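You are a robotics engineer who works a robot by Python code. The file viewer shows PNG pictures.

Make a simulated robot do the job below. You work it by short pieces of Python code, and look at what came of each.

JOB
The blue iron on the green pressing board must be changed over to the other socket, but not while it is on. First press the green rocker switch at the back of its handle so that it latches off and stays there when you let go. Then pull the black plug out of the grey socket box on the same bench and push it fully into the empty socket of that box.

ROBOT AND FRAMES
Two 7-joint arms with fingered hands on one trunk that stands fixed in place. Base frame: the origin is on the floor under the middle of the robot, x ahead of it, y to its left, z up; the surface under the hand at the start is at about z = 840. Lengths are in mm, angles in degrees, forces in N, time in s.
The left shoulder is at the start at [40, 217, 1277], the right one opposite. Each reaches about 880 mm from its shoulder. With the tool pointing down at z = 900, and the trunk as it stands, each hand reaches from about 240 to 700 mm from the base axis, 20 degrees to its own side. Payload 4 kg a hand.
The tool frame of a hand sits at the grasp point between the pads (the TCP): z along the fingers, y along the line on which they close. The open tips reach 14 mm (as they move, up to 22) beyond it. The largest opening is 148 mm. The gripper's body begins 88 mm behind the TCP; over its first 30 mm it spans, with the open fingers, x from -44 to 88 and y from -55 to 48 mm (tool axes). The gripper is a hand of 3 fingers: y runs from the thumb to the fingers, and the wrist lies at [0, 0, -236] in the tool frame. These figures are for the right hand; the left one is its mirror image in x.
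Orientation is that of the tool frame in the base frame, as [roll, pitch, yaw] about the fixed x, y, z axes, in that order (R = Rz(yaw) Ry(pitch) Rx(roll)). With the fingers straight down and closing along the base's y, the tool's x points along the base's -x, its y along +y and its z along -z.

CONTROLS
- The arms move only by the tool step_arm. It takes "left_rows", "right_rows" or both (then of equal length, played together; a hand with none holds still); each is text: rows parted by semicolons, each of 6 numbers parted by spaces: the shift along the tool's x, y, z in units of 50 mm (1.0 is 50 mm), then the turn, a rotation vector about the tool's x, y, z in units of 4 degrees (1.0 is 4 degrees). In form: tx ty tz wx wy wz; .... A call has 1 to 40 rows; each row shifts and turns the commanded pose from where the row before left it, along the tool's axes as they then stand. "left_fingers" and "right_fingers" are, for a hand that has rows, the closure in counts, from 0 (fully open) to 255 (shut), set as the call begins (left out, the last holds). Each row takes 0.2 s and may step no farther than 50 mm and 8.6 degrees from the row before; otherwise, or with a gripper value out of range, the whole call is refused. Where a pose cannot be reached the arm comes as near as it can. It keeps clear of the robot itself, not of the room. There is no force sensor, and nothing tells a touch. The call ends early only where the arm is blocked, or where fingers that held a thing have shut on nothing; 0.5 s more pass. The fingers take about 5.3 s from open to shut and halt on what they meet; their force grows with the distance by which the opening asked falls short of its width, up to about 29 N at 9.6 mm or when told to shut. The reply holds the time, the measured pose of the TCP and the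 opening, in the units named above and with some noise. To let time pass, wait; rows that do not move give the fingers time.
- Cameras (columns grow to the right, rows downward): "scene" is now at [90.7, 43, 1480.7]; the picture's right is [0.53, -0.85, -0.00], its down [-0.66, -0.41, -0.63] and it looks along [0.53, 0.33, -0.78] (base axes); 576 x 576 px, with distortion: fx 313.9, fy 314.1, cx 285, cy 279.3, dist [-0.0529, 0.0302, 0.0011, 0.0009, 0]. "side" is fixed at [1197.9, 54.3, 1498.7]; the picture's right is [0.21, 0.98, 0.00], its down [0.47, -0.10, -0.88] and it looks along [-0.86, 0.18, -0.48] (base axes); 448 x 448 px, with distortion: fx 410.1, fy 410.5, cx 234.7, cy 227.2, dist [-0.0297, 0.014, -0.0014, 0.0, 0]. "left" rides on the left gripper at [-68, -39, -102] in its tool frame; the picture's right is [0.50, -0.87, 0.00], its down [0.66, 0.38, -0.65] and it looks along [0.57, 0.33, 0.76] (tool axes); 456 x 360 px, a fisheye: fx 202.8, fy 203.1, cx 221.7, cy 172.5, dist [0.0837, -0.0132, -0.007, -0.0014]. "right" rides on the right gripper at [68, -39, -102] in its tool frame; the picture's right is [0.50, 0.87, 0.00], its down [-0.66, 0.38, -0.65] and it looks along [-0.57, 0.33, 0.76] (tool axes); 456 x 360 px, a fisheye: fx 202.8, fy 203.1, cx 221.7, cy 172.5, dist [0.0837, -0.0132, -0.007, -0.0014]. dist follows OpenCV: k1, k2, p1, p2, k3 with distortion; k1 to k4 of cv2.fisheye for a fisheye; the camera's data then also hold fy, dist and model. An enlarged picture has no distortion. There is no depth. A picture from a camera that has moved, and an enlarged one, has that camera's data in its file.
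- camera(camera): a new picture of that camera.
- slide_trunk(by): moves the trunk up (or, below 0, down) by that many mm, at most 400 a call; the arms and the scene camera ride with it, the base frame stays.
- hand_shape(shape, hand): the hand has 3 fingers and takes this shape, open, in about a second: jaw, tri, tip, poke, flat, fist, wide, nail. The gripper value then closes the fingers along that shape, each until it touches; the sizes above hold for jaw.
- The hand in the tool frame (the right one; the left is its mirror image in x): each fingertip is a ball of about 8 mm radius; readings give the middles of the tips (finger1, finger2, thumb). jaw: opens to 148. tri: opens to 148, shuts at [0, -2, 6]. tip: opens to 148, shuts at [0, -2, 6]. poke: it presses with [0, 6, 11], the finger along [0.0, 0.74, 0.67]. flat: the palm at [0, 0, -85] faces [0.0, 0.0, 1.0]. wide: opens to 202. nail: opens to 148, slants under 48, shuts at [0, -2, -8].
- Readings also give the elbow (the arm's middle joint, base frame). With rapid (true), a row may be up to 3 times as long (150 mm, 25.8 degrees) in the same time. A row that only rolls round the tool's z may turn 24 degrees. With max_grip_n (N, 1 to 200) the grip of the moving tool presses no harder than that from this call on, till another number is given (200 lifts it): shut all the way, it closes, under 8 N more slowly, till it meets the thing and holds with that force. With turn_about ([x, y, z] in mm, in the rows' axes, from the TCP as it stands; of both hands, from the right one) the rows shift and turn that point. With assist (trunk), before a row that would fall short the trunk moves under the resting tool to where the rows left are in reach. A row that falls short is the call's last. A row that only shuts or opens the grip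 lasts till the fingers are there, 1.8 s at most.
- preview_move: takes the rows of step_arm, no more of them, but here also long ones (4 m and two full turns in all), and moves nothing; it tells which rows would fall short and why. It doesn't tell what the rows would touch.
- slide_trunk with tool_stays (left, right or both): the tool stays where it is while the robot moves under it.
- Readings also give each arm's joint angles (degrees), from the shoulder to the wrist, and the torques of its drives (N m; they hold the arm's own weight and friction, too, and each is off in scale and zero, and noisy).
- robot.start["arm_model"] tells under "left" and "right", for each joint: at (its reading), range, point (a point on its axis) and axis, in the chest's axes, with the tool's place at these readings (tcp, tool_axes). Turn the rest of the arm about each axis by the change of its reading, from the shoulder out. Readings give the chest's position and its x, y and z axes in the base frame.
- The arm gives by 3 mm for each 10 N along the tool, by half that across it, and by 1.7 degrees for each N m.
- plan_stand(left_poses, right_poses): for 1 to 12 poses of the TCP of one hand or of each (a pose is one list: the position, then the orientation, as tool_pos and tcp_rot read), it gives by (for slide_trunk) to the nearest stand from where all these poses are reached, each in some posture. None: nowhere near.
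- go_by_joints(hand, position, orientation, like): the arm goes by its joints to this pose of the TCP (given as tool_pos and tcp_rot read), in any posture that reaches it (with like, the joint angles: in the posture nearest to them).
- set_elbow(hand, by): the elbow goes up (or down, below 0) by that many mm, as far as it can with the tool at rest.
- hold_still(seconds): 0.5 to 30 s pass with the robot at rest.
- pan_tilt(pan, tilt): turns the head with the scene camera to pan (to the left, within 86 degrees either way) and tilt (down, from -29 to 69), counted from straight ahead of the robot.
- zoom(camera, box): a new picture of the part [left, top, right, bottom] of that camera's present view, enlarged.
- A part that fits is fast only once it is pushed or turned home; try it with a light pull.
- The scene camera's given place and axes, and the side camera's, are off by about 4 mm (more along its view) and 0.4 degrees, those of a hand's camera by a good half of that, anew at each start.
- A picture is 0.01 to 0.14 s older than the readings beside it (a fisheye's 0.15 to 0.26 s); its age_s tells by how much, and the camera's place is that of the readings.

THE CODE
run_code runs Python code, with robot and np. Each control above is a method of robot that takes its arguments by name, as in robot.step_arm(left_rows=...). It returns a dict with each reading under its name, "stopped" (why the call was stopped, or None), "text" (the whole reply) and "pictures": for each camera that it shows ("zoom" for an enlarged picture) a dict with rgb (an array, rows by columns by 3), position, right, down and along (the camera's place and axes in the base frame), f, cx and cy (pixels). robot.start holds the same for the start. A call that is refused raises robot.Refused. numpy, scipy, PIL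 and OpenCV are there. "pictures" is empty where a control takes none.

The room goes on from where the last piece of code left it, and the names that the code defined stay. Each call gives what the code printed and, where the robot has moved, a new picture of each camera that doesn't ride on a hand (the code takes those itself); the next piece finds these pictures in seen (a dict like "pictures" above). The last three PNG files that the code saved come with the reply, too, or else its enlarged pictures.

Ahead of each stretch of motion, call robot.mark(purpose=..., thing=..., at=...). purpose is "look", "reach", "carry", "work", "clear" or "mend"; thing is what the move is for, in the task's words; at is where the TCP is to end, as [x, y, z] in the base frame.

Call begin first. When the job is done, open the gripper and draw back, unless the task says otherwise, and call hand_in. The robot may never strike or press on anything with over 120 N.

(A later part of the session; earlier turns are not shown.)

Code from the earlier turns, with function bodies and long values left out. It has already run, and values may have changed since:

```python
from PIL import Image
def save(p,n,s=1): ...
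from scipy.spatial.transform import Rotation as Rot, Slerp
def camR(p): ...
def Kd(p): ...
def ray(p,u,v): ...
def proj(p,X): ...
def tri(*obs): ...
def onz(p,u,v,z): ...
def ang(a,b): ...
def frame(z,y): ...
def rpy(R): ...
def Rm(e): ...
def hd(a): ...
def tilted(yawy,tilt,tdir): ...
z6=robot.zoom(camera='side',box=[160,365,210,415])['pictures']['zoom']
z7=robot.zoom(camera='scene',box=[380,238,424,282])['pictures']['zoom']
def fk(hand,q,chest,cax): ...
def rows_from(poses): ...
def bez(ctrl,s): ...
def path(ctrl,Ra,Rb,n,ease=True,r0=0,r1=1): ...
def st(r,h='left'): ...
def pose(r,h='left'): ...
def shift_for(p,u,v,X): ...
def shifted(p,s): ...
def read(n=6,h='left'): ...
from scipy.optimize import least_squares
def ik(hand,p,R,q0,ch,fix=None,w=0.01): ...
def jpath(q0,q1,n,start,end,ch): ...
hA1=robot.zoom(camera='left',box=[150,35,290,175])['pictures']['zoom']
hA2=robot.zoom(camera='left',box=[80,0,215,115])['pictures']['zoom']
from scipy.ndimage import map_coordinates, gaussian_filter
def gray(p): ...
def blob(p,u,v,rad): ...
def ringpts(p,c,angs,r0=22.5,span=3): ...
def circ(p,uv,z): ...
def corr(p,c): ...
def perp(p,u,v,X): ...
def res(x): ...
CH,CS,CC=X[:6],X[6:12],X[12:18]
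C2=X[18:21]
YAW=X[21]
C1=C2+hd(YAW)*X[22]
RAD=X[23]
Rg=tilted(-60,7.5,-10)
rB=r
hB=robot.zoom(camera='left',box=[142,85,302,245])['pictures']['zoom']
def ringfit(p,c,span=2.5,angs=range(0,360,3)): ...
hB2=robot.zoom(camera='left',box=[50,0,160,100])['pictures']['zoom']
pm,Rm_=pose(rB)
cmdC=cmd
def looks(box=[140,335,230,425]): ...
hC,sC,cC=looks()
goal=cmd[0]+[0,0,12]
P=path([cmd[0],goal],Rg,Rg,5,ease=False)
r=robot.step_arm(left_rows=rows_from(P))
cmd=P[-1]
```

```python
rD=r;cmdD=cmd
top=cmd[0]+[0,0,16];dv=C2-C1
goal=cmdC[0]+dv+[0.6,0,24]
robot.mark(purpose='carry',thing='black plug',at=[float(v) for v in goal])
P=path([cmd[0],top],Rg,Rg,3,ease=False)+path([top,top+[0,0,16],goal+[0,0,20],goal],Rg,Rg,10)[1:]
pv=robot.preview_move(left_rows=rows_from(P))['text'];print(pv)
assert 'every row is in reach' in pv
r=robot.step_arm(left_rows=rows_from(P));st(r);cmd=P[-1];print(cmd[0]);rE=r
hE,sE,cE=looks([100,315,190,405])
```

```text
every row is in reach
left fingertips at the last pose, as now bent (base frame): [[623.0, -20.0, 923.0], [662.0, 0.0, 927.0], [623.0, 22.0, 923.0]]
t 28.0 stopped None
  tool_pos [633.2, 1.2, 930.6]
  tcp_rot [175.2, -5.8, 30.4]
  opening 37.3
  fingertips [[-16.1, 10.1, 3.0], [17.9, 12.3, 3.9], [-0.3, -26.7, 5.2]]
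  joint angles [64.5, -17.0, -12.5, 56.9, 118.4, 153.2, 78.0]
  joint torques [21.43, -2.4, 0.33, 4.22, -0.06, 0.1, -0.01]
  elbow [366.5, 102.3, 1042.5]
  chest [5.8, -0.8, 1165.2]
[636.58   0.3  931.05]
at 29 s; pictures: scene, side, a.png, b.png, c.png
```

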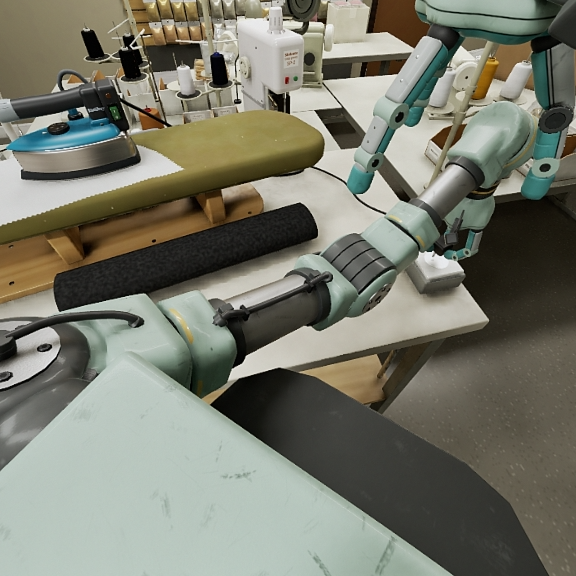

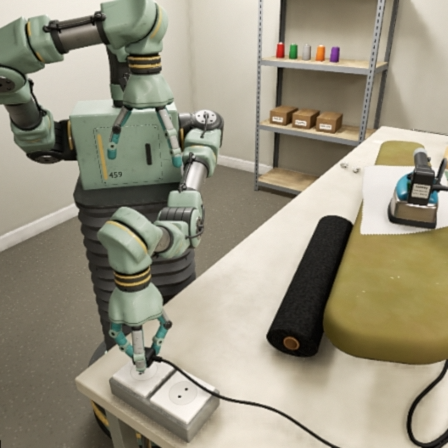

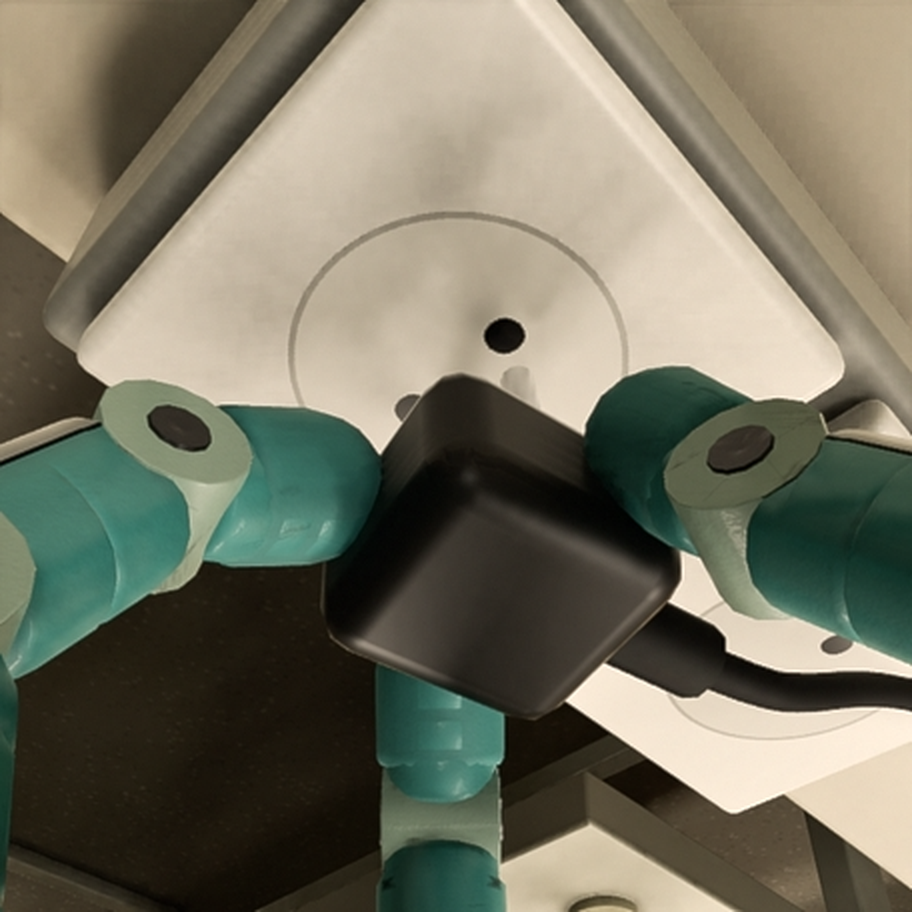

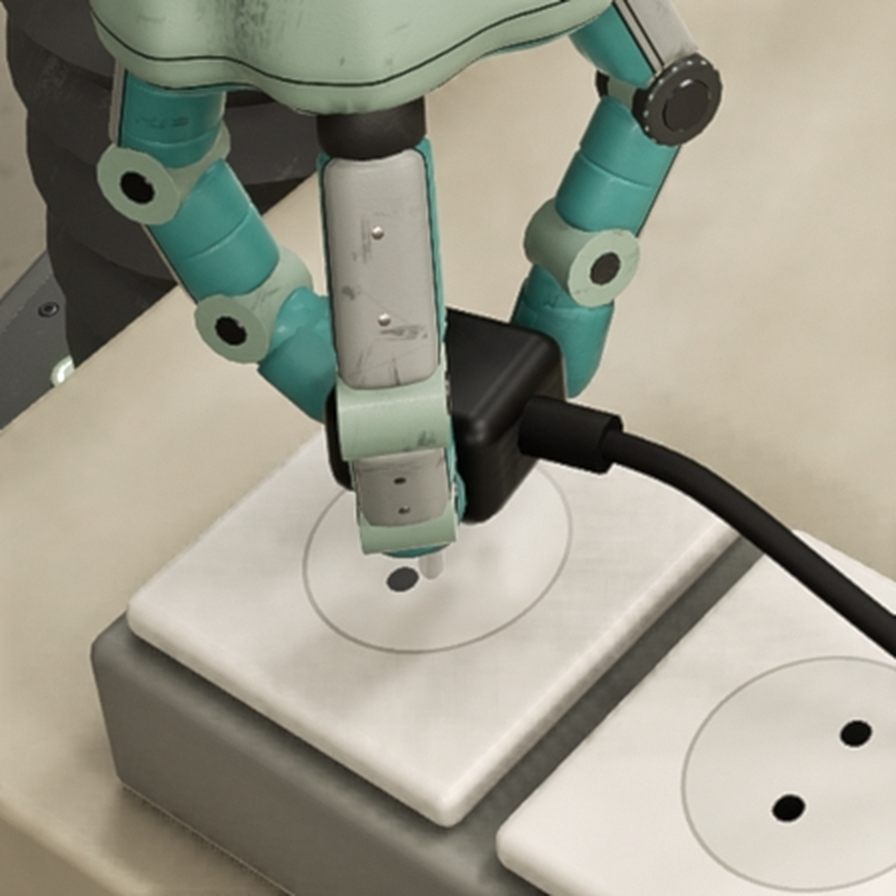

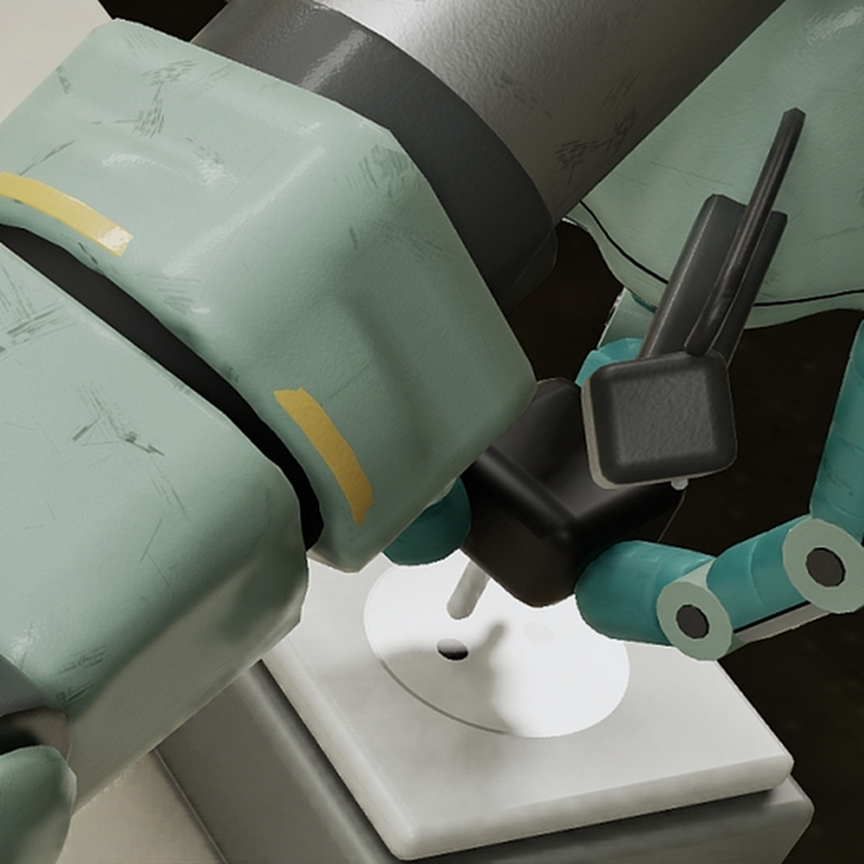

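```python
from scipy.spatial import ConvexHull
from PIL import ImageDraw
_i=np.arange(400)+.5;_ph=np.arccos(1-2*_i/400);_th=np.pi*(1+5**.5)*_i
SPH=np.c_[np.cos(_th)*np.sin(_ph),np.sin(_th)*np.sin(_ph),np.cos(_ph)]
def inner(dm):
    a,b,z0,z1,rr=dm
    return np.array([[sx*(a-rr),sy*(b-rr),z] for sx in(-1,1) for sy in(-1,1) for z in (z0+rr,z1-rr)])
def outline(p,pos,R,dm,step=3):
    V=(inner(dm)[:,None]+dm[4]*SPH[None]).reshape(-1,3)@R.T+pos
    uv=proj(p,V);h=uv[ConvexHull(uv).vertices];h=np.vstack([h,h[:1]])
    s=np.r_[0,np.cumsum(np.linalg.norm(np.diff(h,axis=0),axis=1))];t=np.arange(0,s[-1],step)
    q=np.c_[np.interp(t,s,h[:,0]),np.interp(t,s,h[:,1])]
    d=np.roll(q,-1,0)-np.roll(q,1,0);n=np.c_[d[:,1],-d[:,0]];n/=np.linalg.norm(n,axis=1)[:,None]
    return q,n
def edges(p,pos,R,dm,w=6,teal=None):
    q,n=outline(p,pos,R,dm);I=np.asarray(p['rgb'],float);out=[];tt=np.linspace(-w,w,8*w+1)
    for a,b in zip(q,n):
        uv=a+tt[:,None]*b
        c=np.stack([map_coordinates(I[...,k],[uv[:,1],uv[:,0]],order=1) for k in range(3)],1)
        g_=gaussian_filter(c[:,1],2);i=np.gradient(g_).argmax()
        if i<8 or i>len(tt)-9: continue
        ci,co=c[i-8],c[i+8]
        if ci[1]>105 or ci[1]-ci[0]>10: continue
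        if co[1]-co[0]>12:
            if not(teal and teal(a)) or co[1]-ci[1]<20: continue
        elif co[1]-ci[1]<50: continue
        out.append(uv[i])
    return np.array(out)
def sdist(p,uv,pos,R,dm):
    Rc=camR(p);d=np.c_[(uv[:,0]-p['cx'])/p['f'],(uv[:,1]-p['cy'])/p['f'],np.ones(len(uv))]@Rc.T
    d/=np.linalg.norm(d,axis=1)[:,None]
    e1=np.cross(d,Rc[:,1]);e1/=np.linalg.norm(e1,axis=1)[:,None];e2=np.cross(d,e1)
    V=inner(dm)@R.T+pos-p['position'];Q=np.stack([e1@V.T,e2@V.T],2)
    th=np.linspace(0,2*np.pi,1440,endpoint=False);N=np.c_[np.cos(th),np.sin(th)]
    return (Q@N.T).min(1).max(1)-dm[4]
def overlay(p,pos,R,dm,name,E=None,s=2,pinL=19):
    im=Image.fromarray(p['rgb']).resize((int(p['rgb'].shape[1]*s),)*2,Image.LANCZOS);d=ImageDraw.Draw(im)
    for u,v in (outline(p,pos,R,dm)[0]+.5)*s: d.ellipse([u-1,v-1,u+1,v+1],fill='red')
    if E is not None:
        for u,v in (E+.5)*s: d.ellipse([u-1,v-1,u+1,v+1],fill='lime')
    for sy in(-1,1):
        l=(proj(p,np.array([[0,sy*9.5,0],[0,sy*9.5,-pinL]])@R.T+pos)+.5)*s;d.line(list(l.ravel()),fill='blue')
    im.save(name)
def anchored(p,cc,C,free_z=True,span=2.5):
    p=corr(p,cc);c=C.copy()
    for it in range(2):
        uv=ringpts(p,c,range(0,360,3),RAD,span)
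        s=least_squares(lambda a:[np.linalg.norm(onz(p,u,v,a[2])-a)-RAD for u,v in uv]+[(a[2]-C[2])*(0.1 if free_z else 10)],c,loss='cauchy',f_scale=0.15);c=s.x
    print('anchor',C-c,len(uv),round(float(np.median(np.abs(s.fun))),3))
    return shifted(p,C-c)
Rs=Rot.from_euler('z',YAW,degrees=True).as_matrix()
views=[anchored(hA1,CH,C1),anchored(hB,CH,C1),anchored(z6,CS,C1,False),anchored(z7,CC,C1,False)]
dm=np.array([17,17,0,23.5,5.])
for it in range(3):
    E=[edges(p,C1,Rs,dm,8) for p in views]
    s=least_squares(lambda d:np.concatenate([sdist(p,e,C1,Rs,d) for p,e in zip(views,E)]),dm,loss='cauchy',f_scale=.15,diff_step=1e-3);dm=s.x
    print(dm,[len(e) for e in E],np.median(np.abs(s.fun)))
overlay(views[1],C1,Rs,dm,'a.png',E[1]);overlay(views[2],C1,Rs,dm,'b.png',E[2])
```

```text
anchor [ 0.12 -0.03 -0.3 ] 65 0.006
anchor [-1.03 -0.78 -1.21] 47 0.029
anchor [-0.22 -0.11 -0.  ] 55 0.077
anchor [ 0.05  0.05 -0.  ] 61 0.071
[17.88 16.86  0.33 24.05  6.09] [108, 146, 202, 195] 0.08133961246511578
[17.89 16.87  0.33 24.05  6.12] [108, 146, 200, 190] 0.07834219759005467
[17.89 16.87  0.33 24.05  6.11] [108, 146, 201, 190] 0.07862651864410353
at 29 s; pictures: a.png, b.png
```

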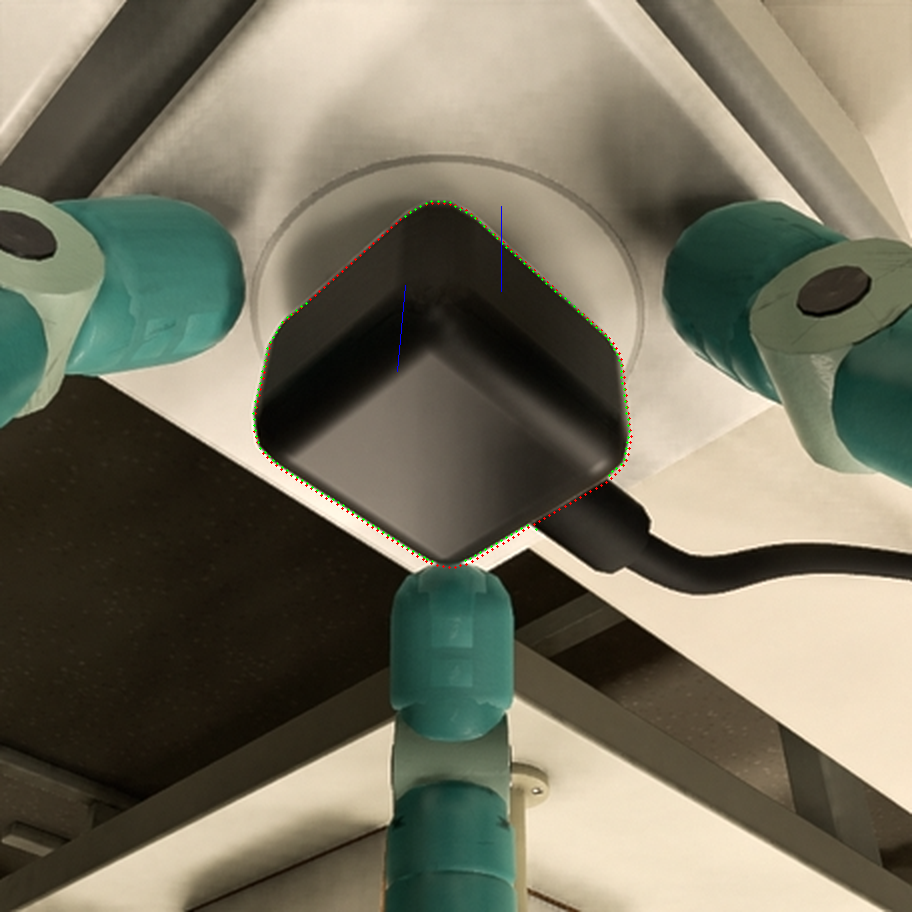

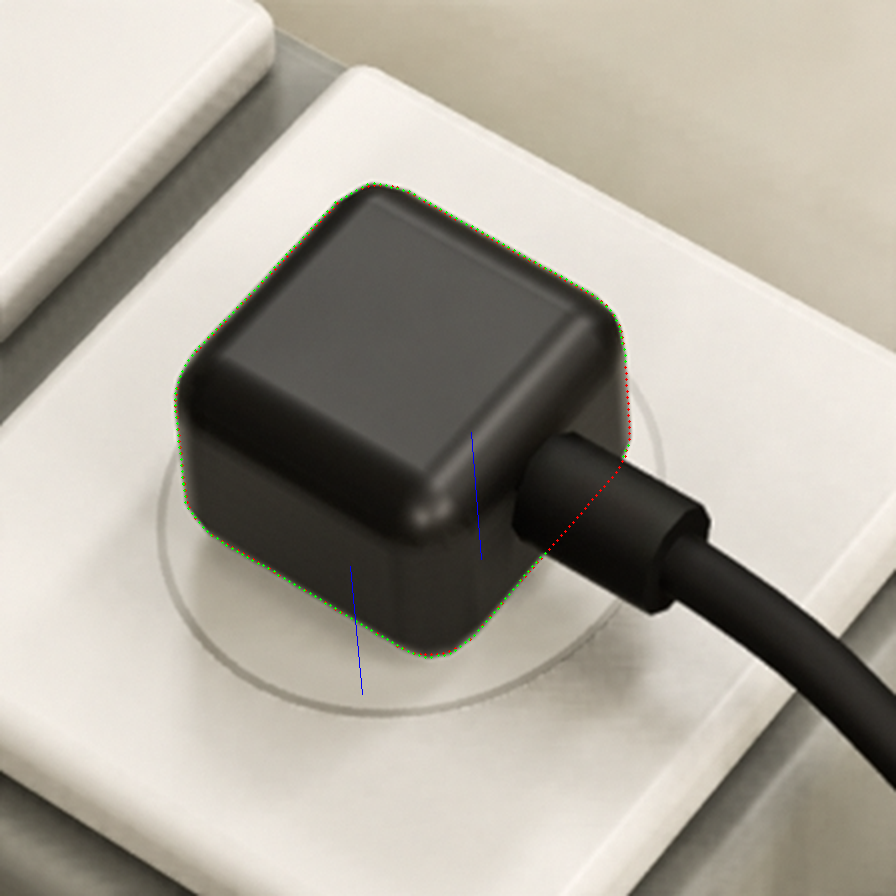

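```python
VE=[anchored(hE,CH,C2),anchored(sE,CS,C2,False),anchored(cE,CC,C2,False)]
man=[np.array([(455,375),(410,413),(385,450),(500,387),(570,428),(680,565),(678,595),(640,632),(590,682),(560,707),(530,719),(480,702),(420,678),(350,649),(326,615),(326,575)])/2,
     np.array([(460,311),(510,323),(550,335),(566,380),(520,485),(495,513),(472,524),(329,440),(335,475)])/2,
     np.array([(470,560),(500,584),(535,607),(565,599),(680,510),(660,536),(555,378)])/1.5]
def fitpose(V,E,pos,R,fs=.2):
    f=lambda x:np.concatenate([sdist(p,e,pos+x[:3]-1,Rot.from_rotvec(x[3:]-1,degrees=True).as_matrix()@R,dm) for p,e in zip(V,E) if len(e)])
    s=least_squares(f,np.ones(6),loss='cauchy' if fs<1 else 'soft_l1',f_scale=fs,diff_step=1e-2)
    return pos+s.x[:3]-1,Rot.from_rotvec(s.x[3:]-1,degrees=True).as_matrix()@R,np.median(np.abs(s.fun))
def rep(pos,R,L=19):
    print('pos-C2',pos-C2,'rot',Rot.from_matrix(R@Rs.T).as_rotvec(degrees=True),'pins',[pos+R@[0,sy*9.5,-L]-C2-Rs@[0,sy*9.5,0] for sy in(1,-1)])
pos,R,e=fitpose(VE,man,C2+[-3,3,25],Rot.from_euler('z',60,degrees=True).as_matrix(),1);rep(pos,R);print(e)
TE=[lambda a:a[1]>320,None,None]
for it in range(3):
    E=[edges(p,pos,R,dm,6,t) for p,t in zip(VE,TE)]
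    pos,R,e=fitpose(VE,E,pos,R);rep(pos,R);print(e,[len(x) for x in E])
posE,RE=pos,R
for p,e,n,s in zip(VE,E,'abc',(2,2,1.5)): overlay(p,pos,R,dm,n+'.png',e,s)
```

```text
anchor [ 0.58  0.82 -1.35] 70 0.013
anchor [-0.12 -0.05 -0.  ] 99 0.012
anchor [-0.2  -0.39 -0.  ] 82 0.391
pos-C2 [ 3.04  5.01 24.64] rot [-3.64 -4.52 13.51] pins [array([3.32, 2.21, 4.78]), array([6.01, 5.78, 6.7 ])]
0.2796352256364867
pos-C2 [ 3.18  5.   24.41] rot [-3.71 -5.99 12.48] pins [array([4.05, 2.36, 4.4 ]), array([6.51, 5.64, 6.71])]
0.0957949285690951 [72, 44, 15]
pos-C2 [ 3.17  5.   24.4 ] rot [-3.71 -5.99 12.49] pins [array([4.04, 2.35, 4.39]), array([6.5 , 5.64, 6.7 ])]
0.11054433917152373 [71, 46, 13]
pos-C2 [ 3.17  4.99 24.4 ] rot [-3.71 -5.98 12.49] pins [array([4.04, 2.34, 4.39]), array([6.5 , 5.63, 6.7 ])]
0.10872843227355311 [71, 46, 14]
at 29 s; pictures: a.png, b.png, c.png
```

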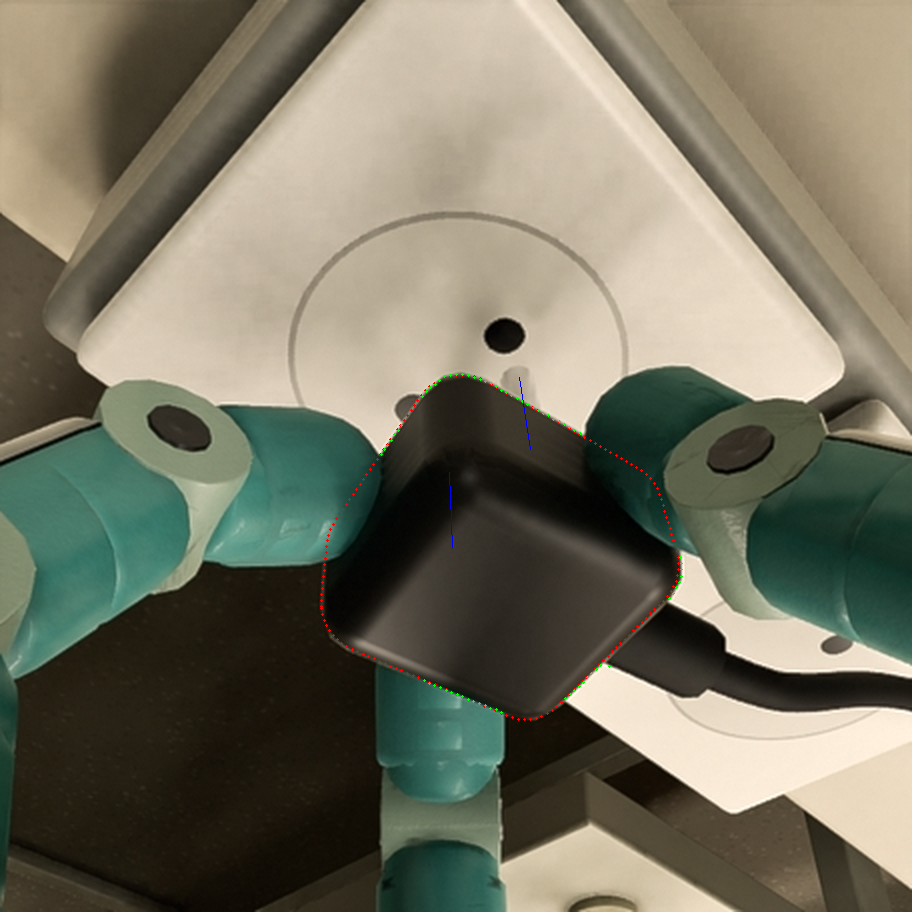

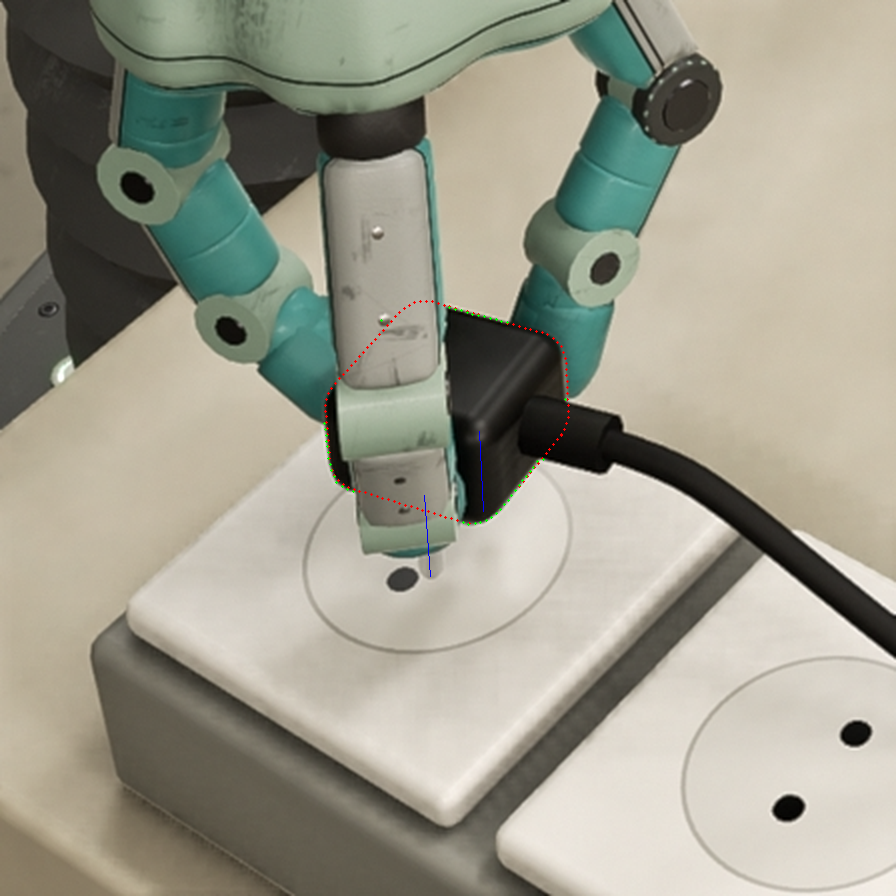

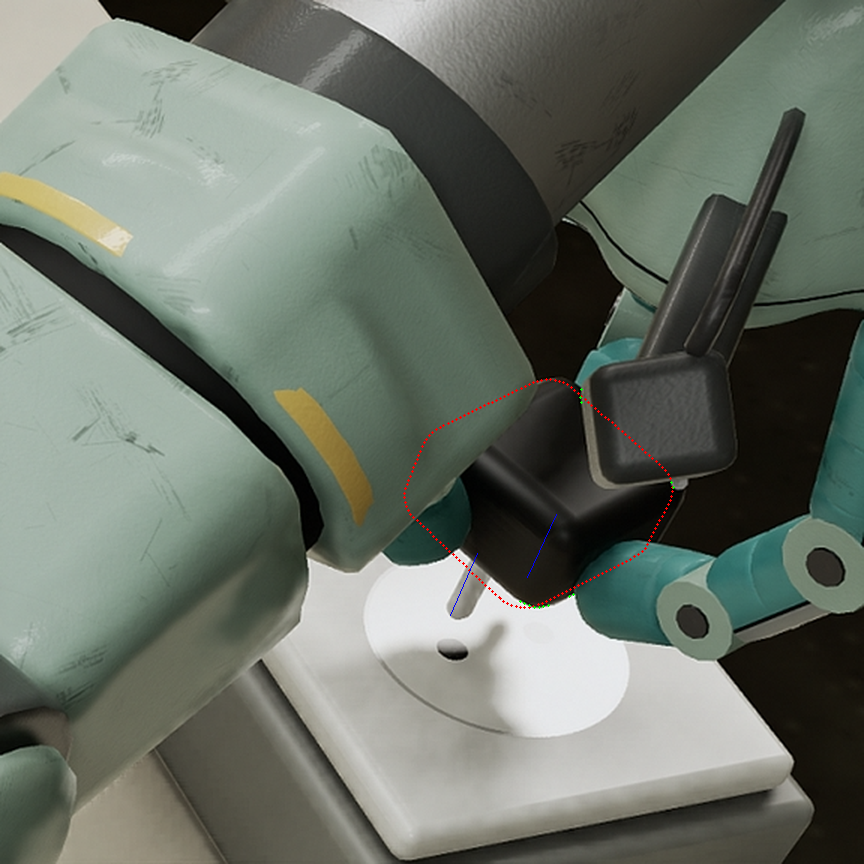

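```python
def corrected(r,pos,R,tpos,gain=1):
    pm,_=pose(r);dR=Rot.from_rotvec(gain*Rot.from_matrix(Rs@R.T).as_rotvec()).as_matrix()
    return cmd[0]+(tpos+dR@(pm-pos)-pm),dR@cmd[1]
gp,gR=corrected(rE,posE,RE,C2+[0,0,22.5]);print(gp,rpy(gR))
P=path([cmd[0],gp],cmd[1],gR,5)
pv=robot.preview_move(left_rows=rows_from(P+[(gp-[0,0,30],gR)]))['text'];print(pv)
assert 'every row is in reach' in pv
robot.mark(purpose='carry',thing='black plug',at=[float(v) for v in gp])
r=robot.step_arm(left_rows=rows_from(P));st(r);cmd=P[-1];rF=r
def measure(pos,R):
    h,s,c=looks([100,315,190,405])
    V=[anchored(h,CH,C2),shifted(corr(s,CS),np.array([-0.12,-0.05,0]))]
    for w in (14,8,5,5):
        E=[edges(p,pos,R,dm,w,t) for p,t in zip(V,TE)]
        pos,R,e=fitpose(V,E,pos,R,.5 if w>6 else .2)
    rep(pos,R);print(e,[len(x) for x in E])
    for p,e,n in zip(V,E,'ab'): overlay(p,pos,R,dm,n+'.png',e,2)
    return pos,R,(h,s,c),V
posF,RF,picF,VF=measure(C2+[0,0,22.5],Rs)
```

```text
[634.25  -5.39 929.07] [-179.03   -1.77   17.36]
every row is in reach
left fingertips at the last pose, as now bent (base frame): [[617.0, -16.0, 894.0], [655.0, -11.0, 893.0], [625.0, 20.0, 894.0]]
t 31.0 stopped None
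  tool_pos [632.3, -4.5, 927.5]
  tcp_rot [-179.3, -1.9, 17.4]
  opening 37.7
  fingertips [[-16.7, 7.8, 4.7], [20.7, 13.1, 5.1], [-0.7, -24.9, 3.7]]
  joint angles [71.0, -18.1, -13.4, 42.2, 125.4, 147.9, 71.0]
  joint torques [22.7, -3.06, 0.8, 4.42, 0.02, -0.09, 0.06]
  elbow [375.6, 98.6, 1081.4]
  chest [5.9, 0.8, 1166.5]
anchor [-0.6   0.21 -0.64] 63 0.007
pos-C2 [ 2.96 -0.6  23.25] rot [5.52 1.16 6.38] pins [array([1.78, 0.38, 5.1 ]), array([3.17, 2.03, 3.59])]
0.06739946183681234 [65, 46]
at 31 s; pictures: scene, side, c.png, a.png, b.png
```

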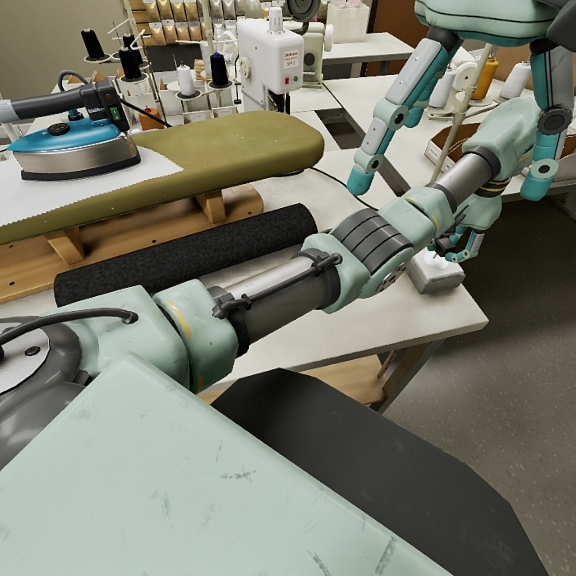

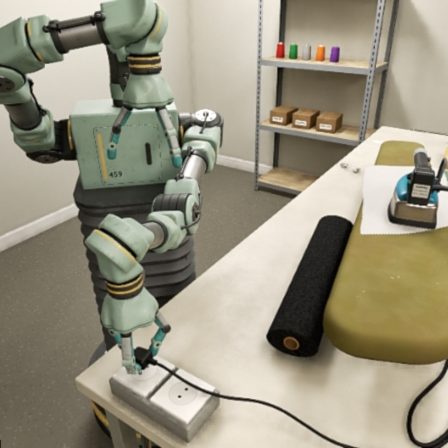

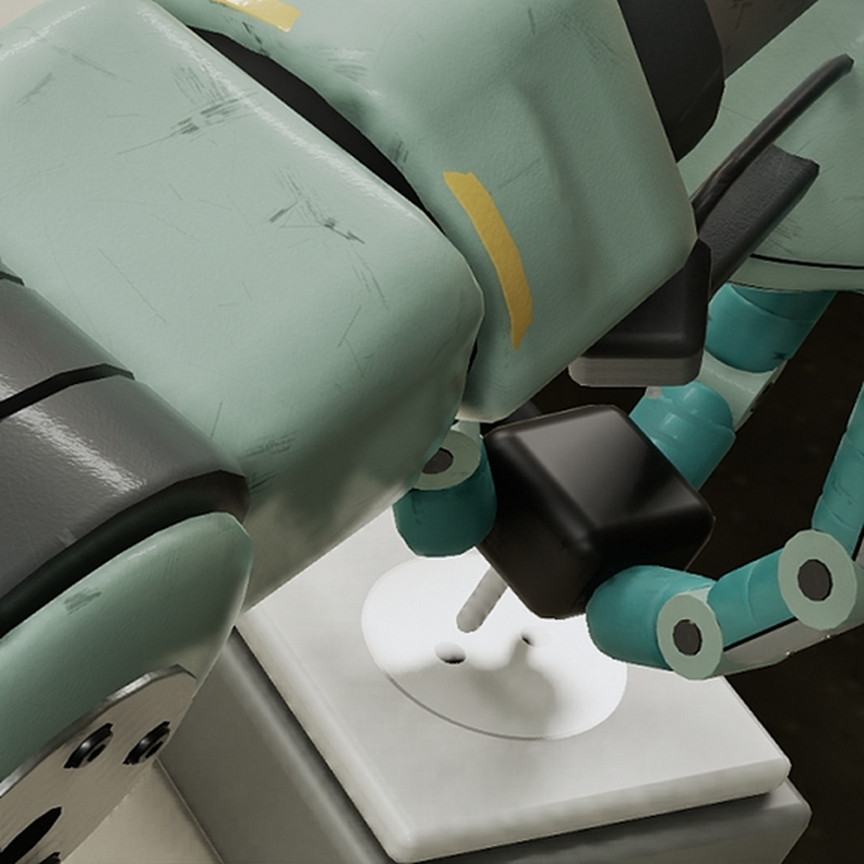

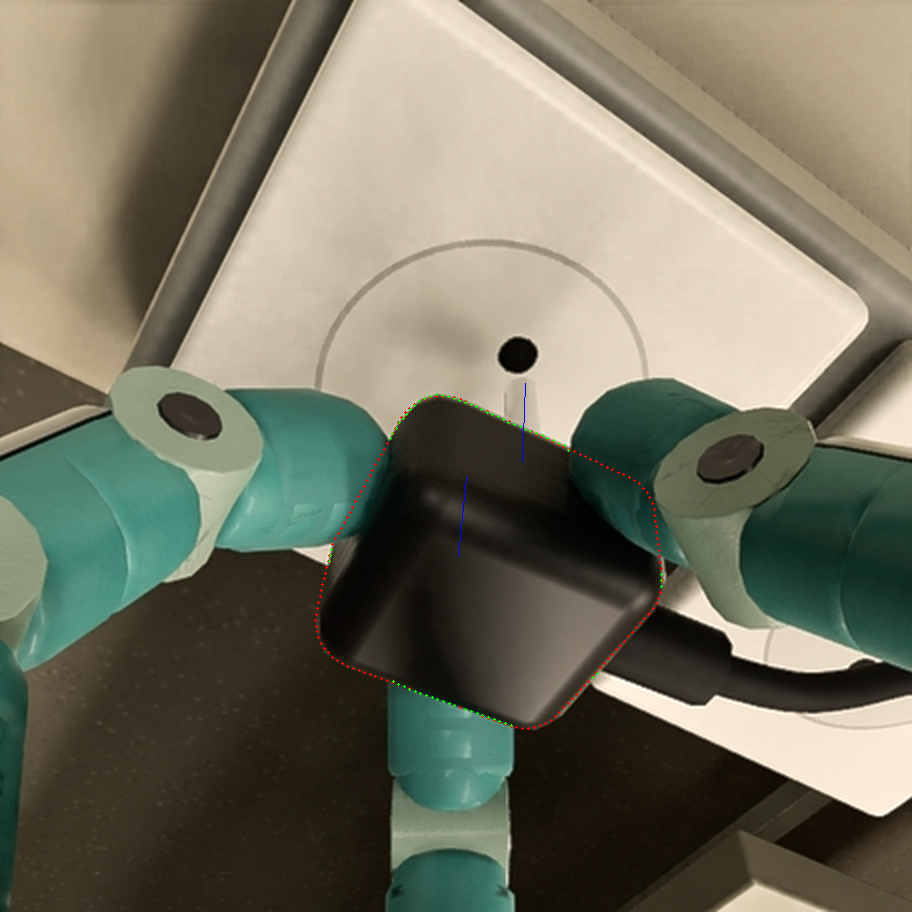

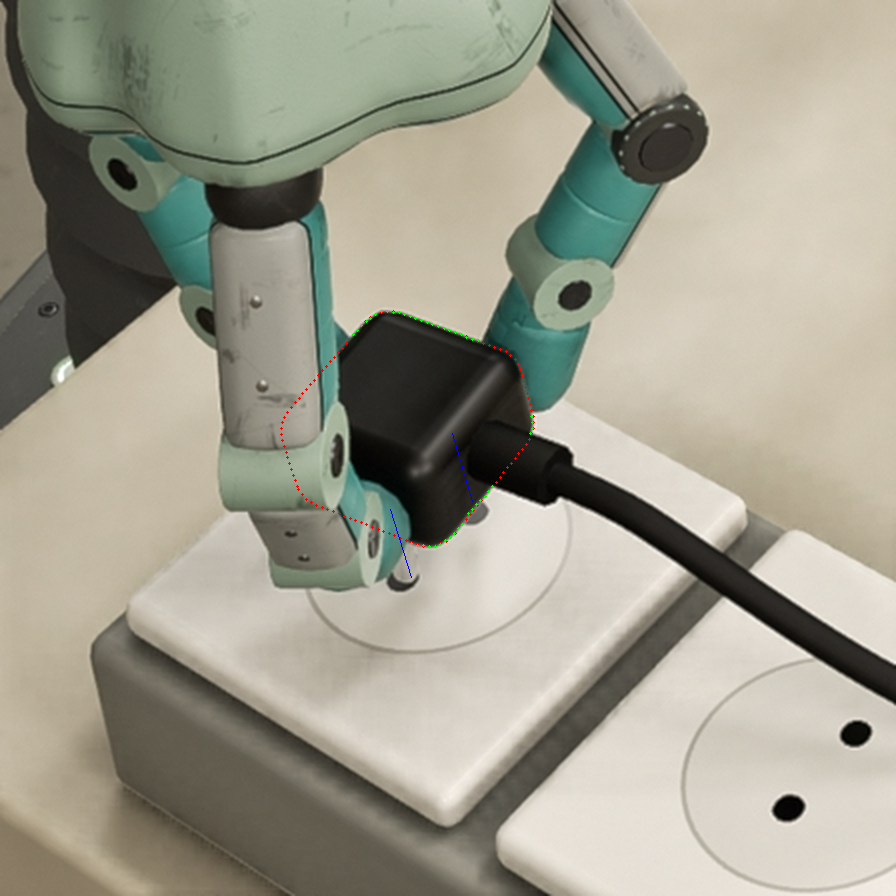

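```python
r=robot.hold_still(seconds=0.5);st(r);rG=r
posG,RG,picG,VG=measure(posF,RF)
pm,Rm_=pose(r)
print('tips in plug frame',(np.array(r['left_fingertips'])@Rm_.T+pm-posG)@RG)
pm,Rm_=pose(rE)
print('before',(np.array(rE['left_fingertips'])@Rm_.T+pm-posE)@RE)
```

```text
t 31.5 stopped None
  tool_pos [632.4, -4.6, 927.7]
  tcp_rot [-179.3, -1.9, 17.4]
  opening 37.9
  fingertips [[-16.7, 7.8, 4.7], [20.7, 13.1, 5.1], [-0.7, -24.9, 3.7]]
  joint angles [71.0, -18.1, -13.4, 42.2, 125.4, 147.9, 71.0]
  joint torques [21.93, -2.54, 0.73, 4.8, 0.03, 0.03, -0.01]
  elbow [375.6, 98.6, 1081.4]
  chest [5.9, 0.9, 1166.5]
anchor [-0.54  0.27 -0.69] 65 0.005
pos-C2 [ 3.03 -0.72 23.6 ] rot [5.14 1.42 6.42] pins [array([1.76, 0.12, 5.43]), array([3.16, 1.78, 3.94])]
0.07303832410362077 [67, 46]
tips in plug frame [[-23.26   3.43  12.02]
 [  4.82 -21.81  13.36]
 [  8.27  21.62  10.93]]
before [[-23.93  -3.98  14.73]
 [  5.23 -21.62  14.89]
 [  7.13  21.38  13.7 ]]
at 32 s; pictures: scene, side, c.png, a.png, b.png
```

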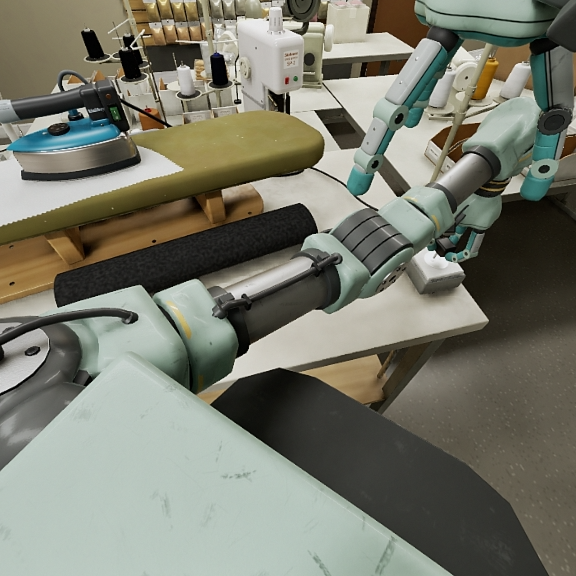

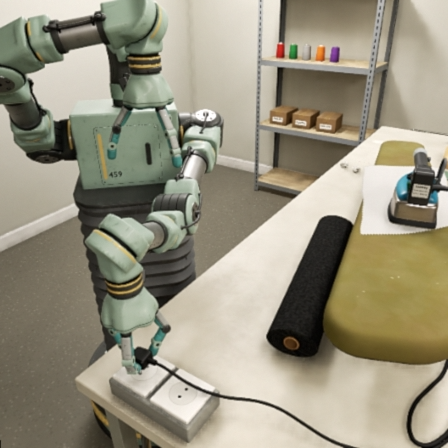

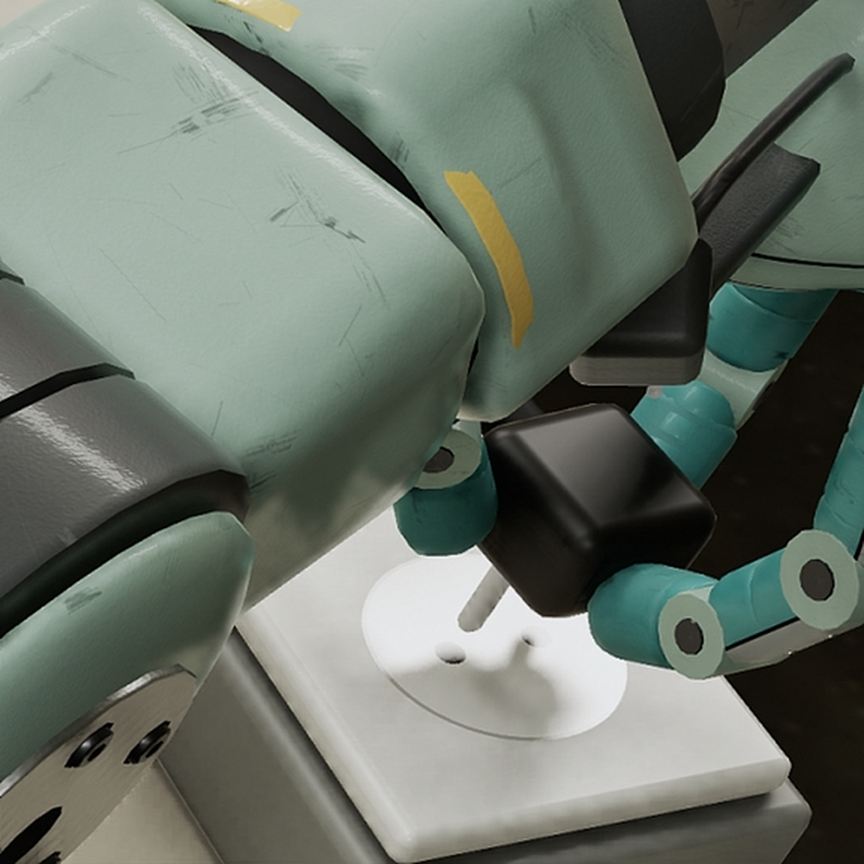

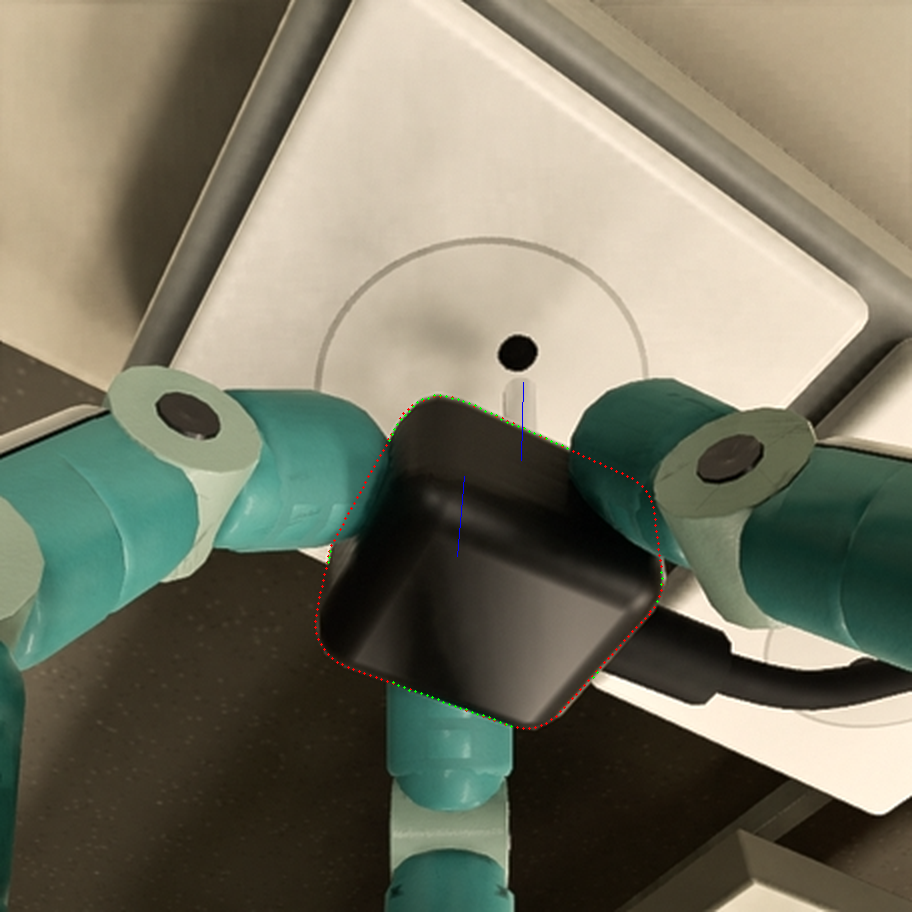

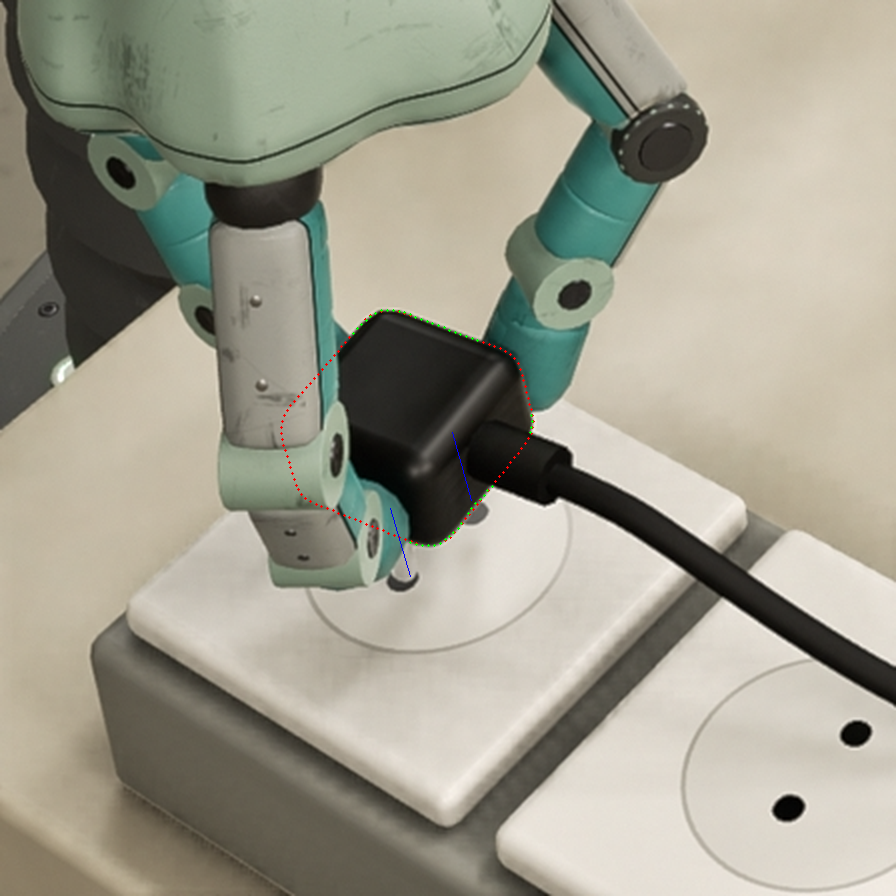

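```python
Ruse=Rot.from_rotvec([4.6,1.4,6.4],degrees=True).as_matrix()@Rs
gp,gR=corrected(rG,posG+[0,-0.1,0],Ruse,C2+[0,0,21.3]);print(gp,rpy(gR))
P=path([cmd[0],gp],cmd[1],gR,4)+[(gp,gR)]
pv=robot.preview_move(left_rows=rows_from(P+[(gp-[0,0,30],gR)]))['text'];print(pv)
assert 'every row is in reach' in pv
robot.mark(purpose='carry',thing='black plug',at=[float(v) for v in gp])
r=robot.step_arm(left_rows=rows_from(P));st(r);cmd=P[-1];rH=r
posH,RH,picH,VH=measure(C2+[0,0,21.3],Rs)
```

```text
[630.4   -2.81 926.97] [176.17  -1.99  11.12]
every row is in reach
left fingertips at the last pose, as now bent (base frame): [[614.0, -13.0, 892.0], [652.0, -11.0, 892.0], [624.0, 22.0, 890.0]]
t 33.1 stopped None
  tool_pos [627.1, -3.0, 925.7]
  tcp_rot [176.3, -1.9, 11.1]
  opening 37.8
  fingertips [[-16.7, 8.3, 3.1], [20.7, 13.1, 5.1], [-0.7, -24.9, 3.7]]
  joint angles [67.2, -15.2, -15.2, 51.0, 127.5, 152.5, 62.3]
  joint torques [22.16, -3.37, 1.07, 4.43, 0.16, 0.08, -0.03]
  elbow [372.7, 111.5, 1058.2]
  chest [5.9, 1.0, 1166.5]
anchor [-0.16 -0.02 -2.27] 56 0.039
pos-C2 [-0.89  0.16 20.09] rot [2.5  1.14 0.38] pins [array([-1.32,  0.93,  1.53]), array([-1.23,  1.04,  0.68])]
0.06788390736294314 [71, 44]
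at 33 s; pictures: scene, side, c.png, a.png, b.png
```

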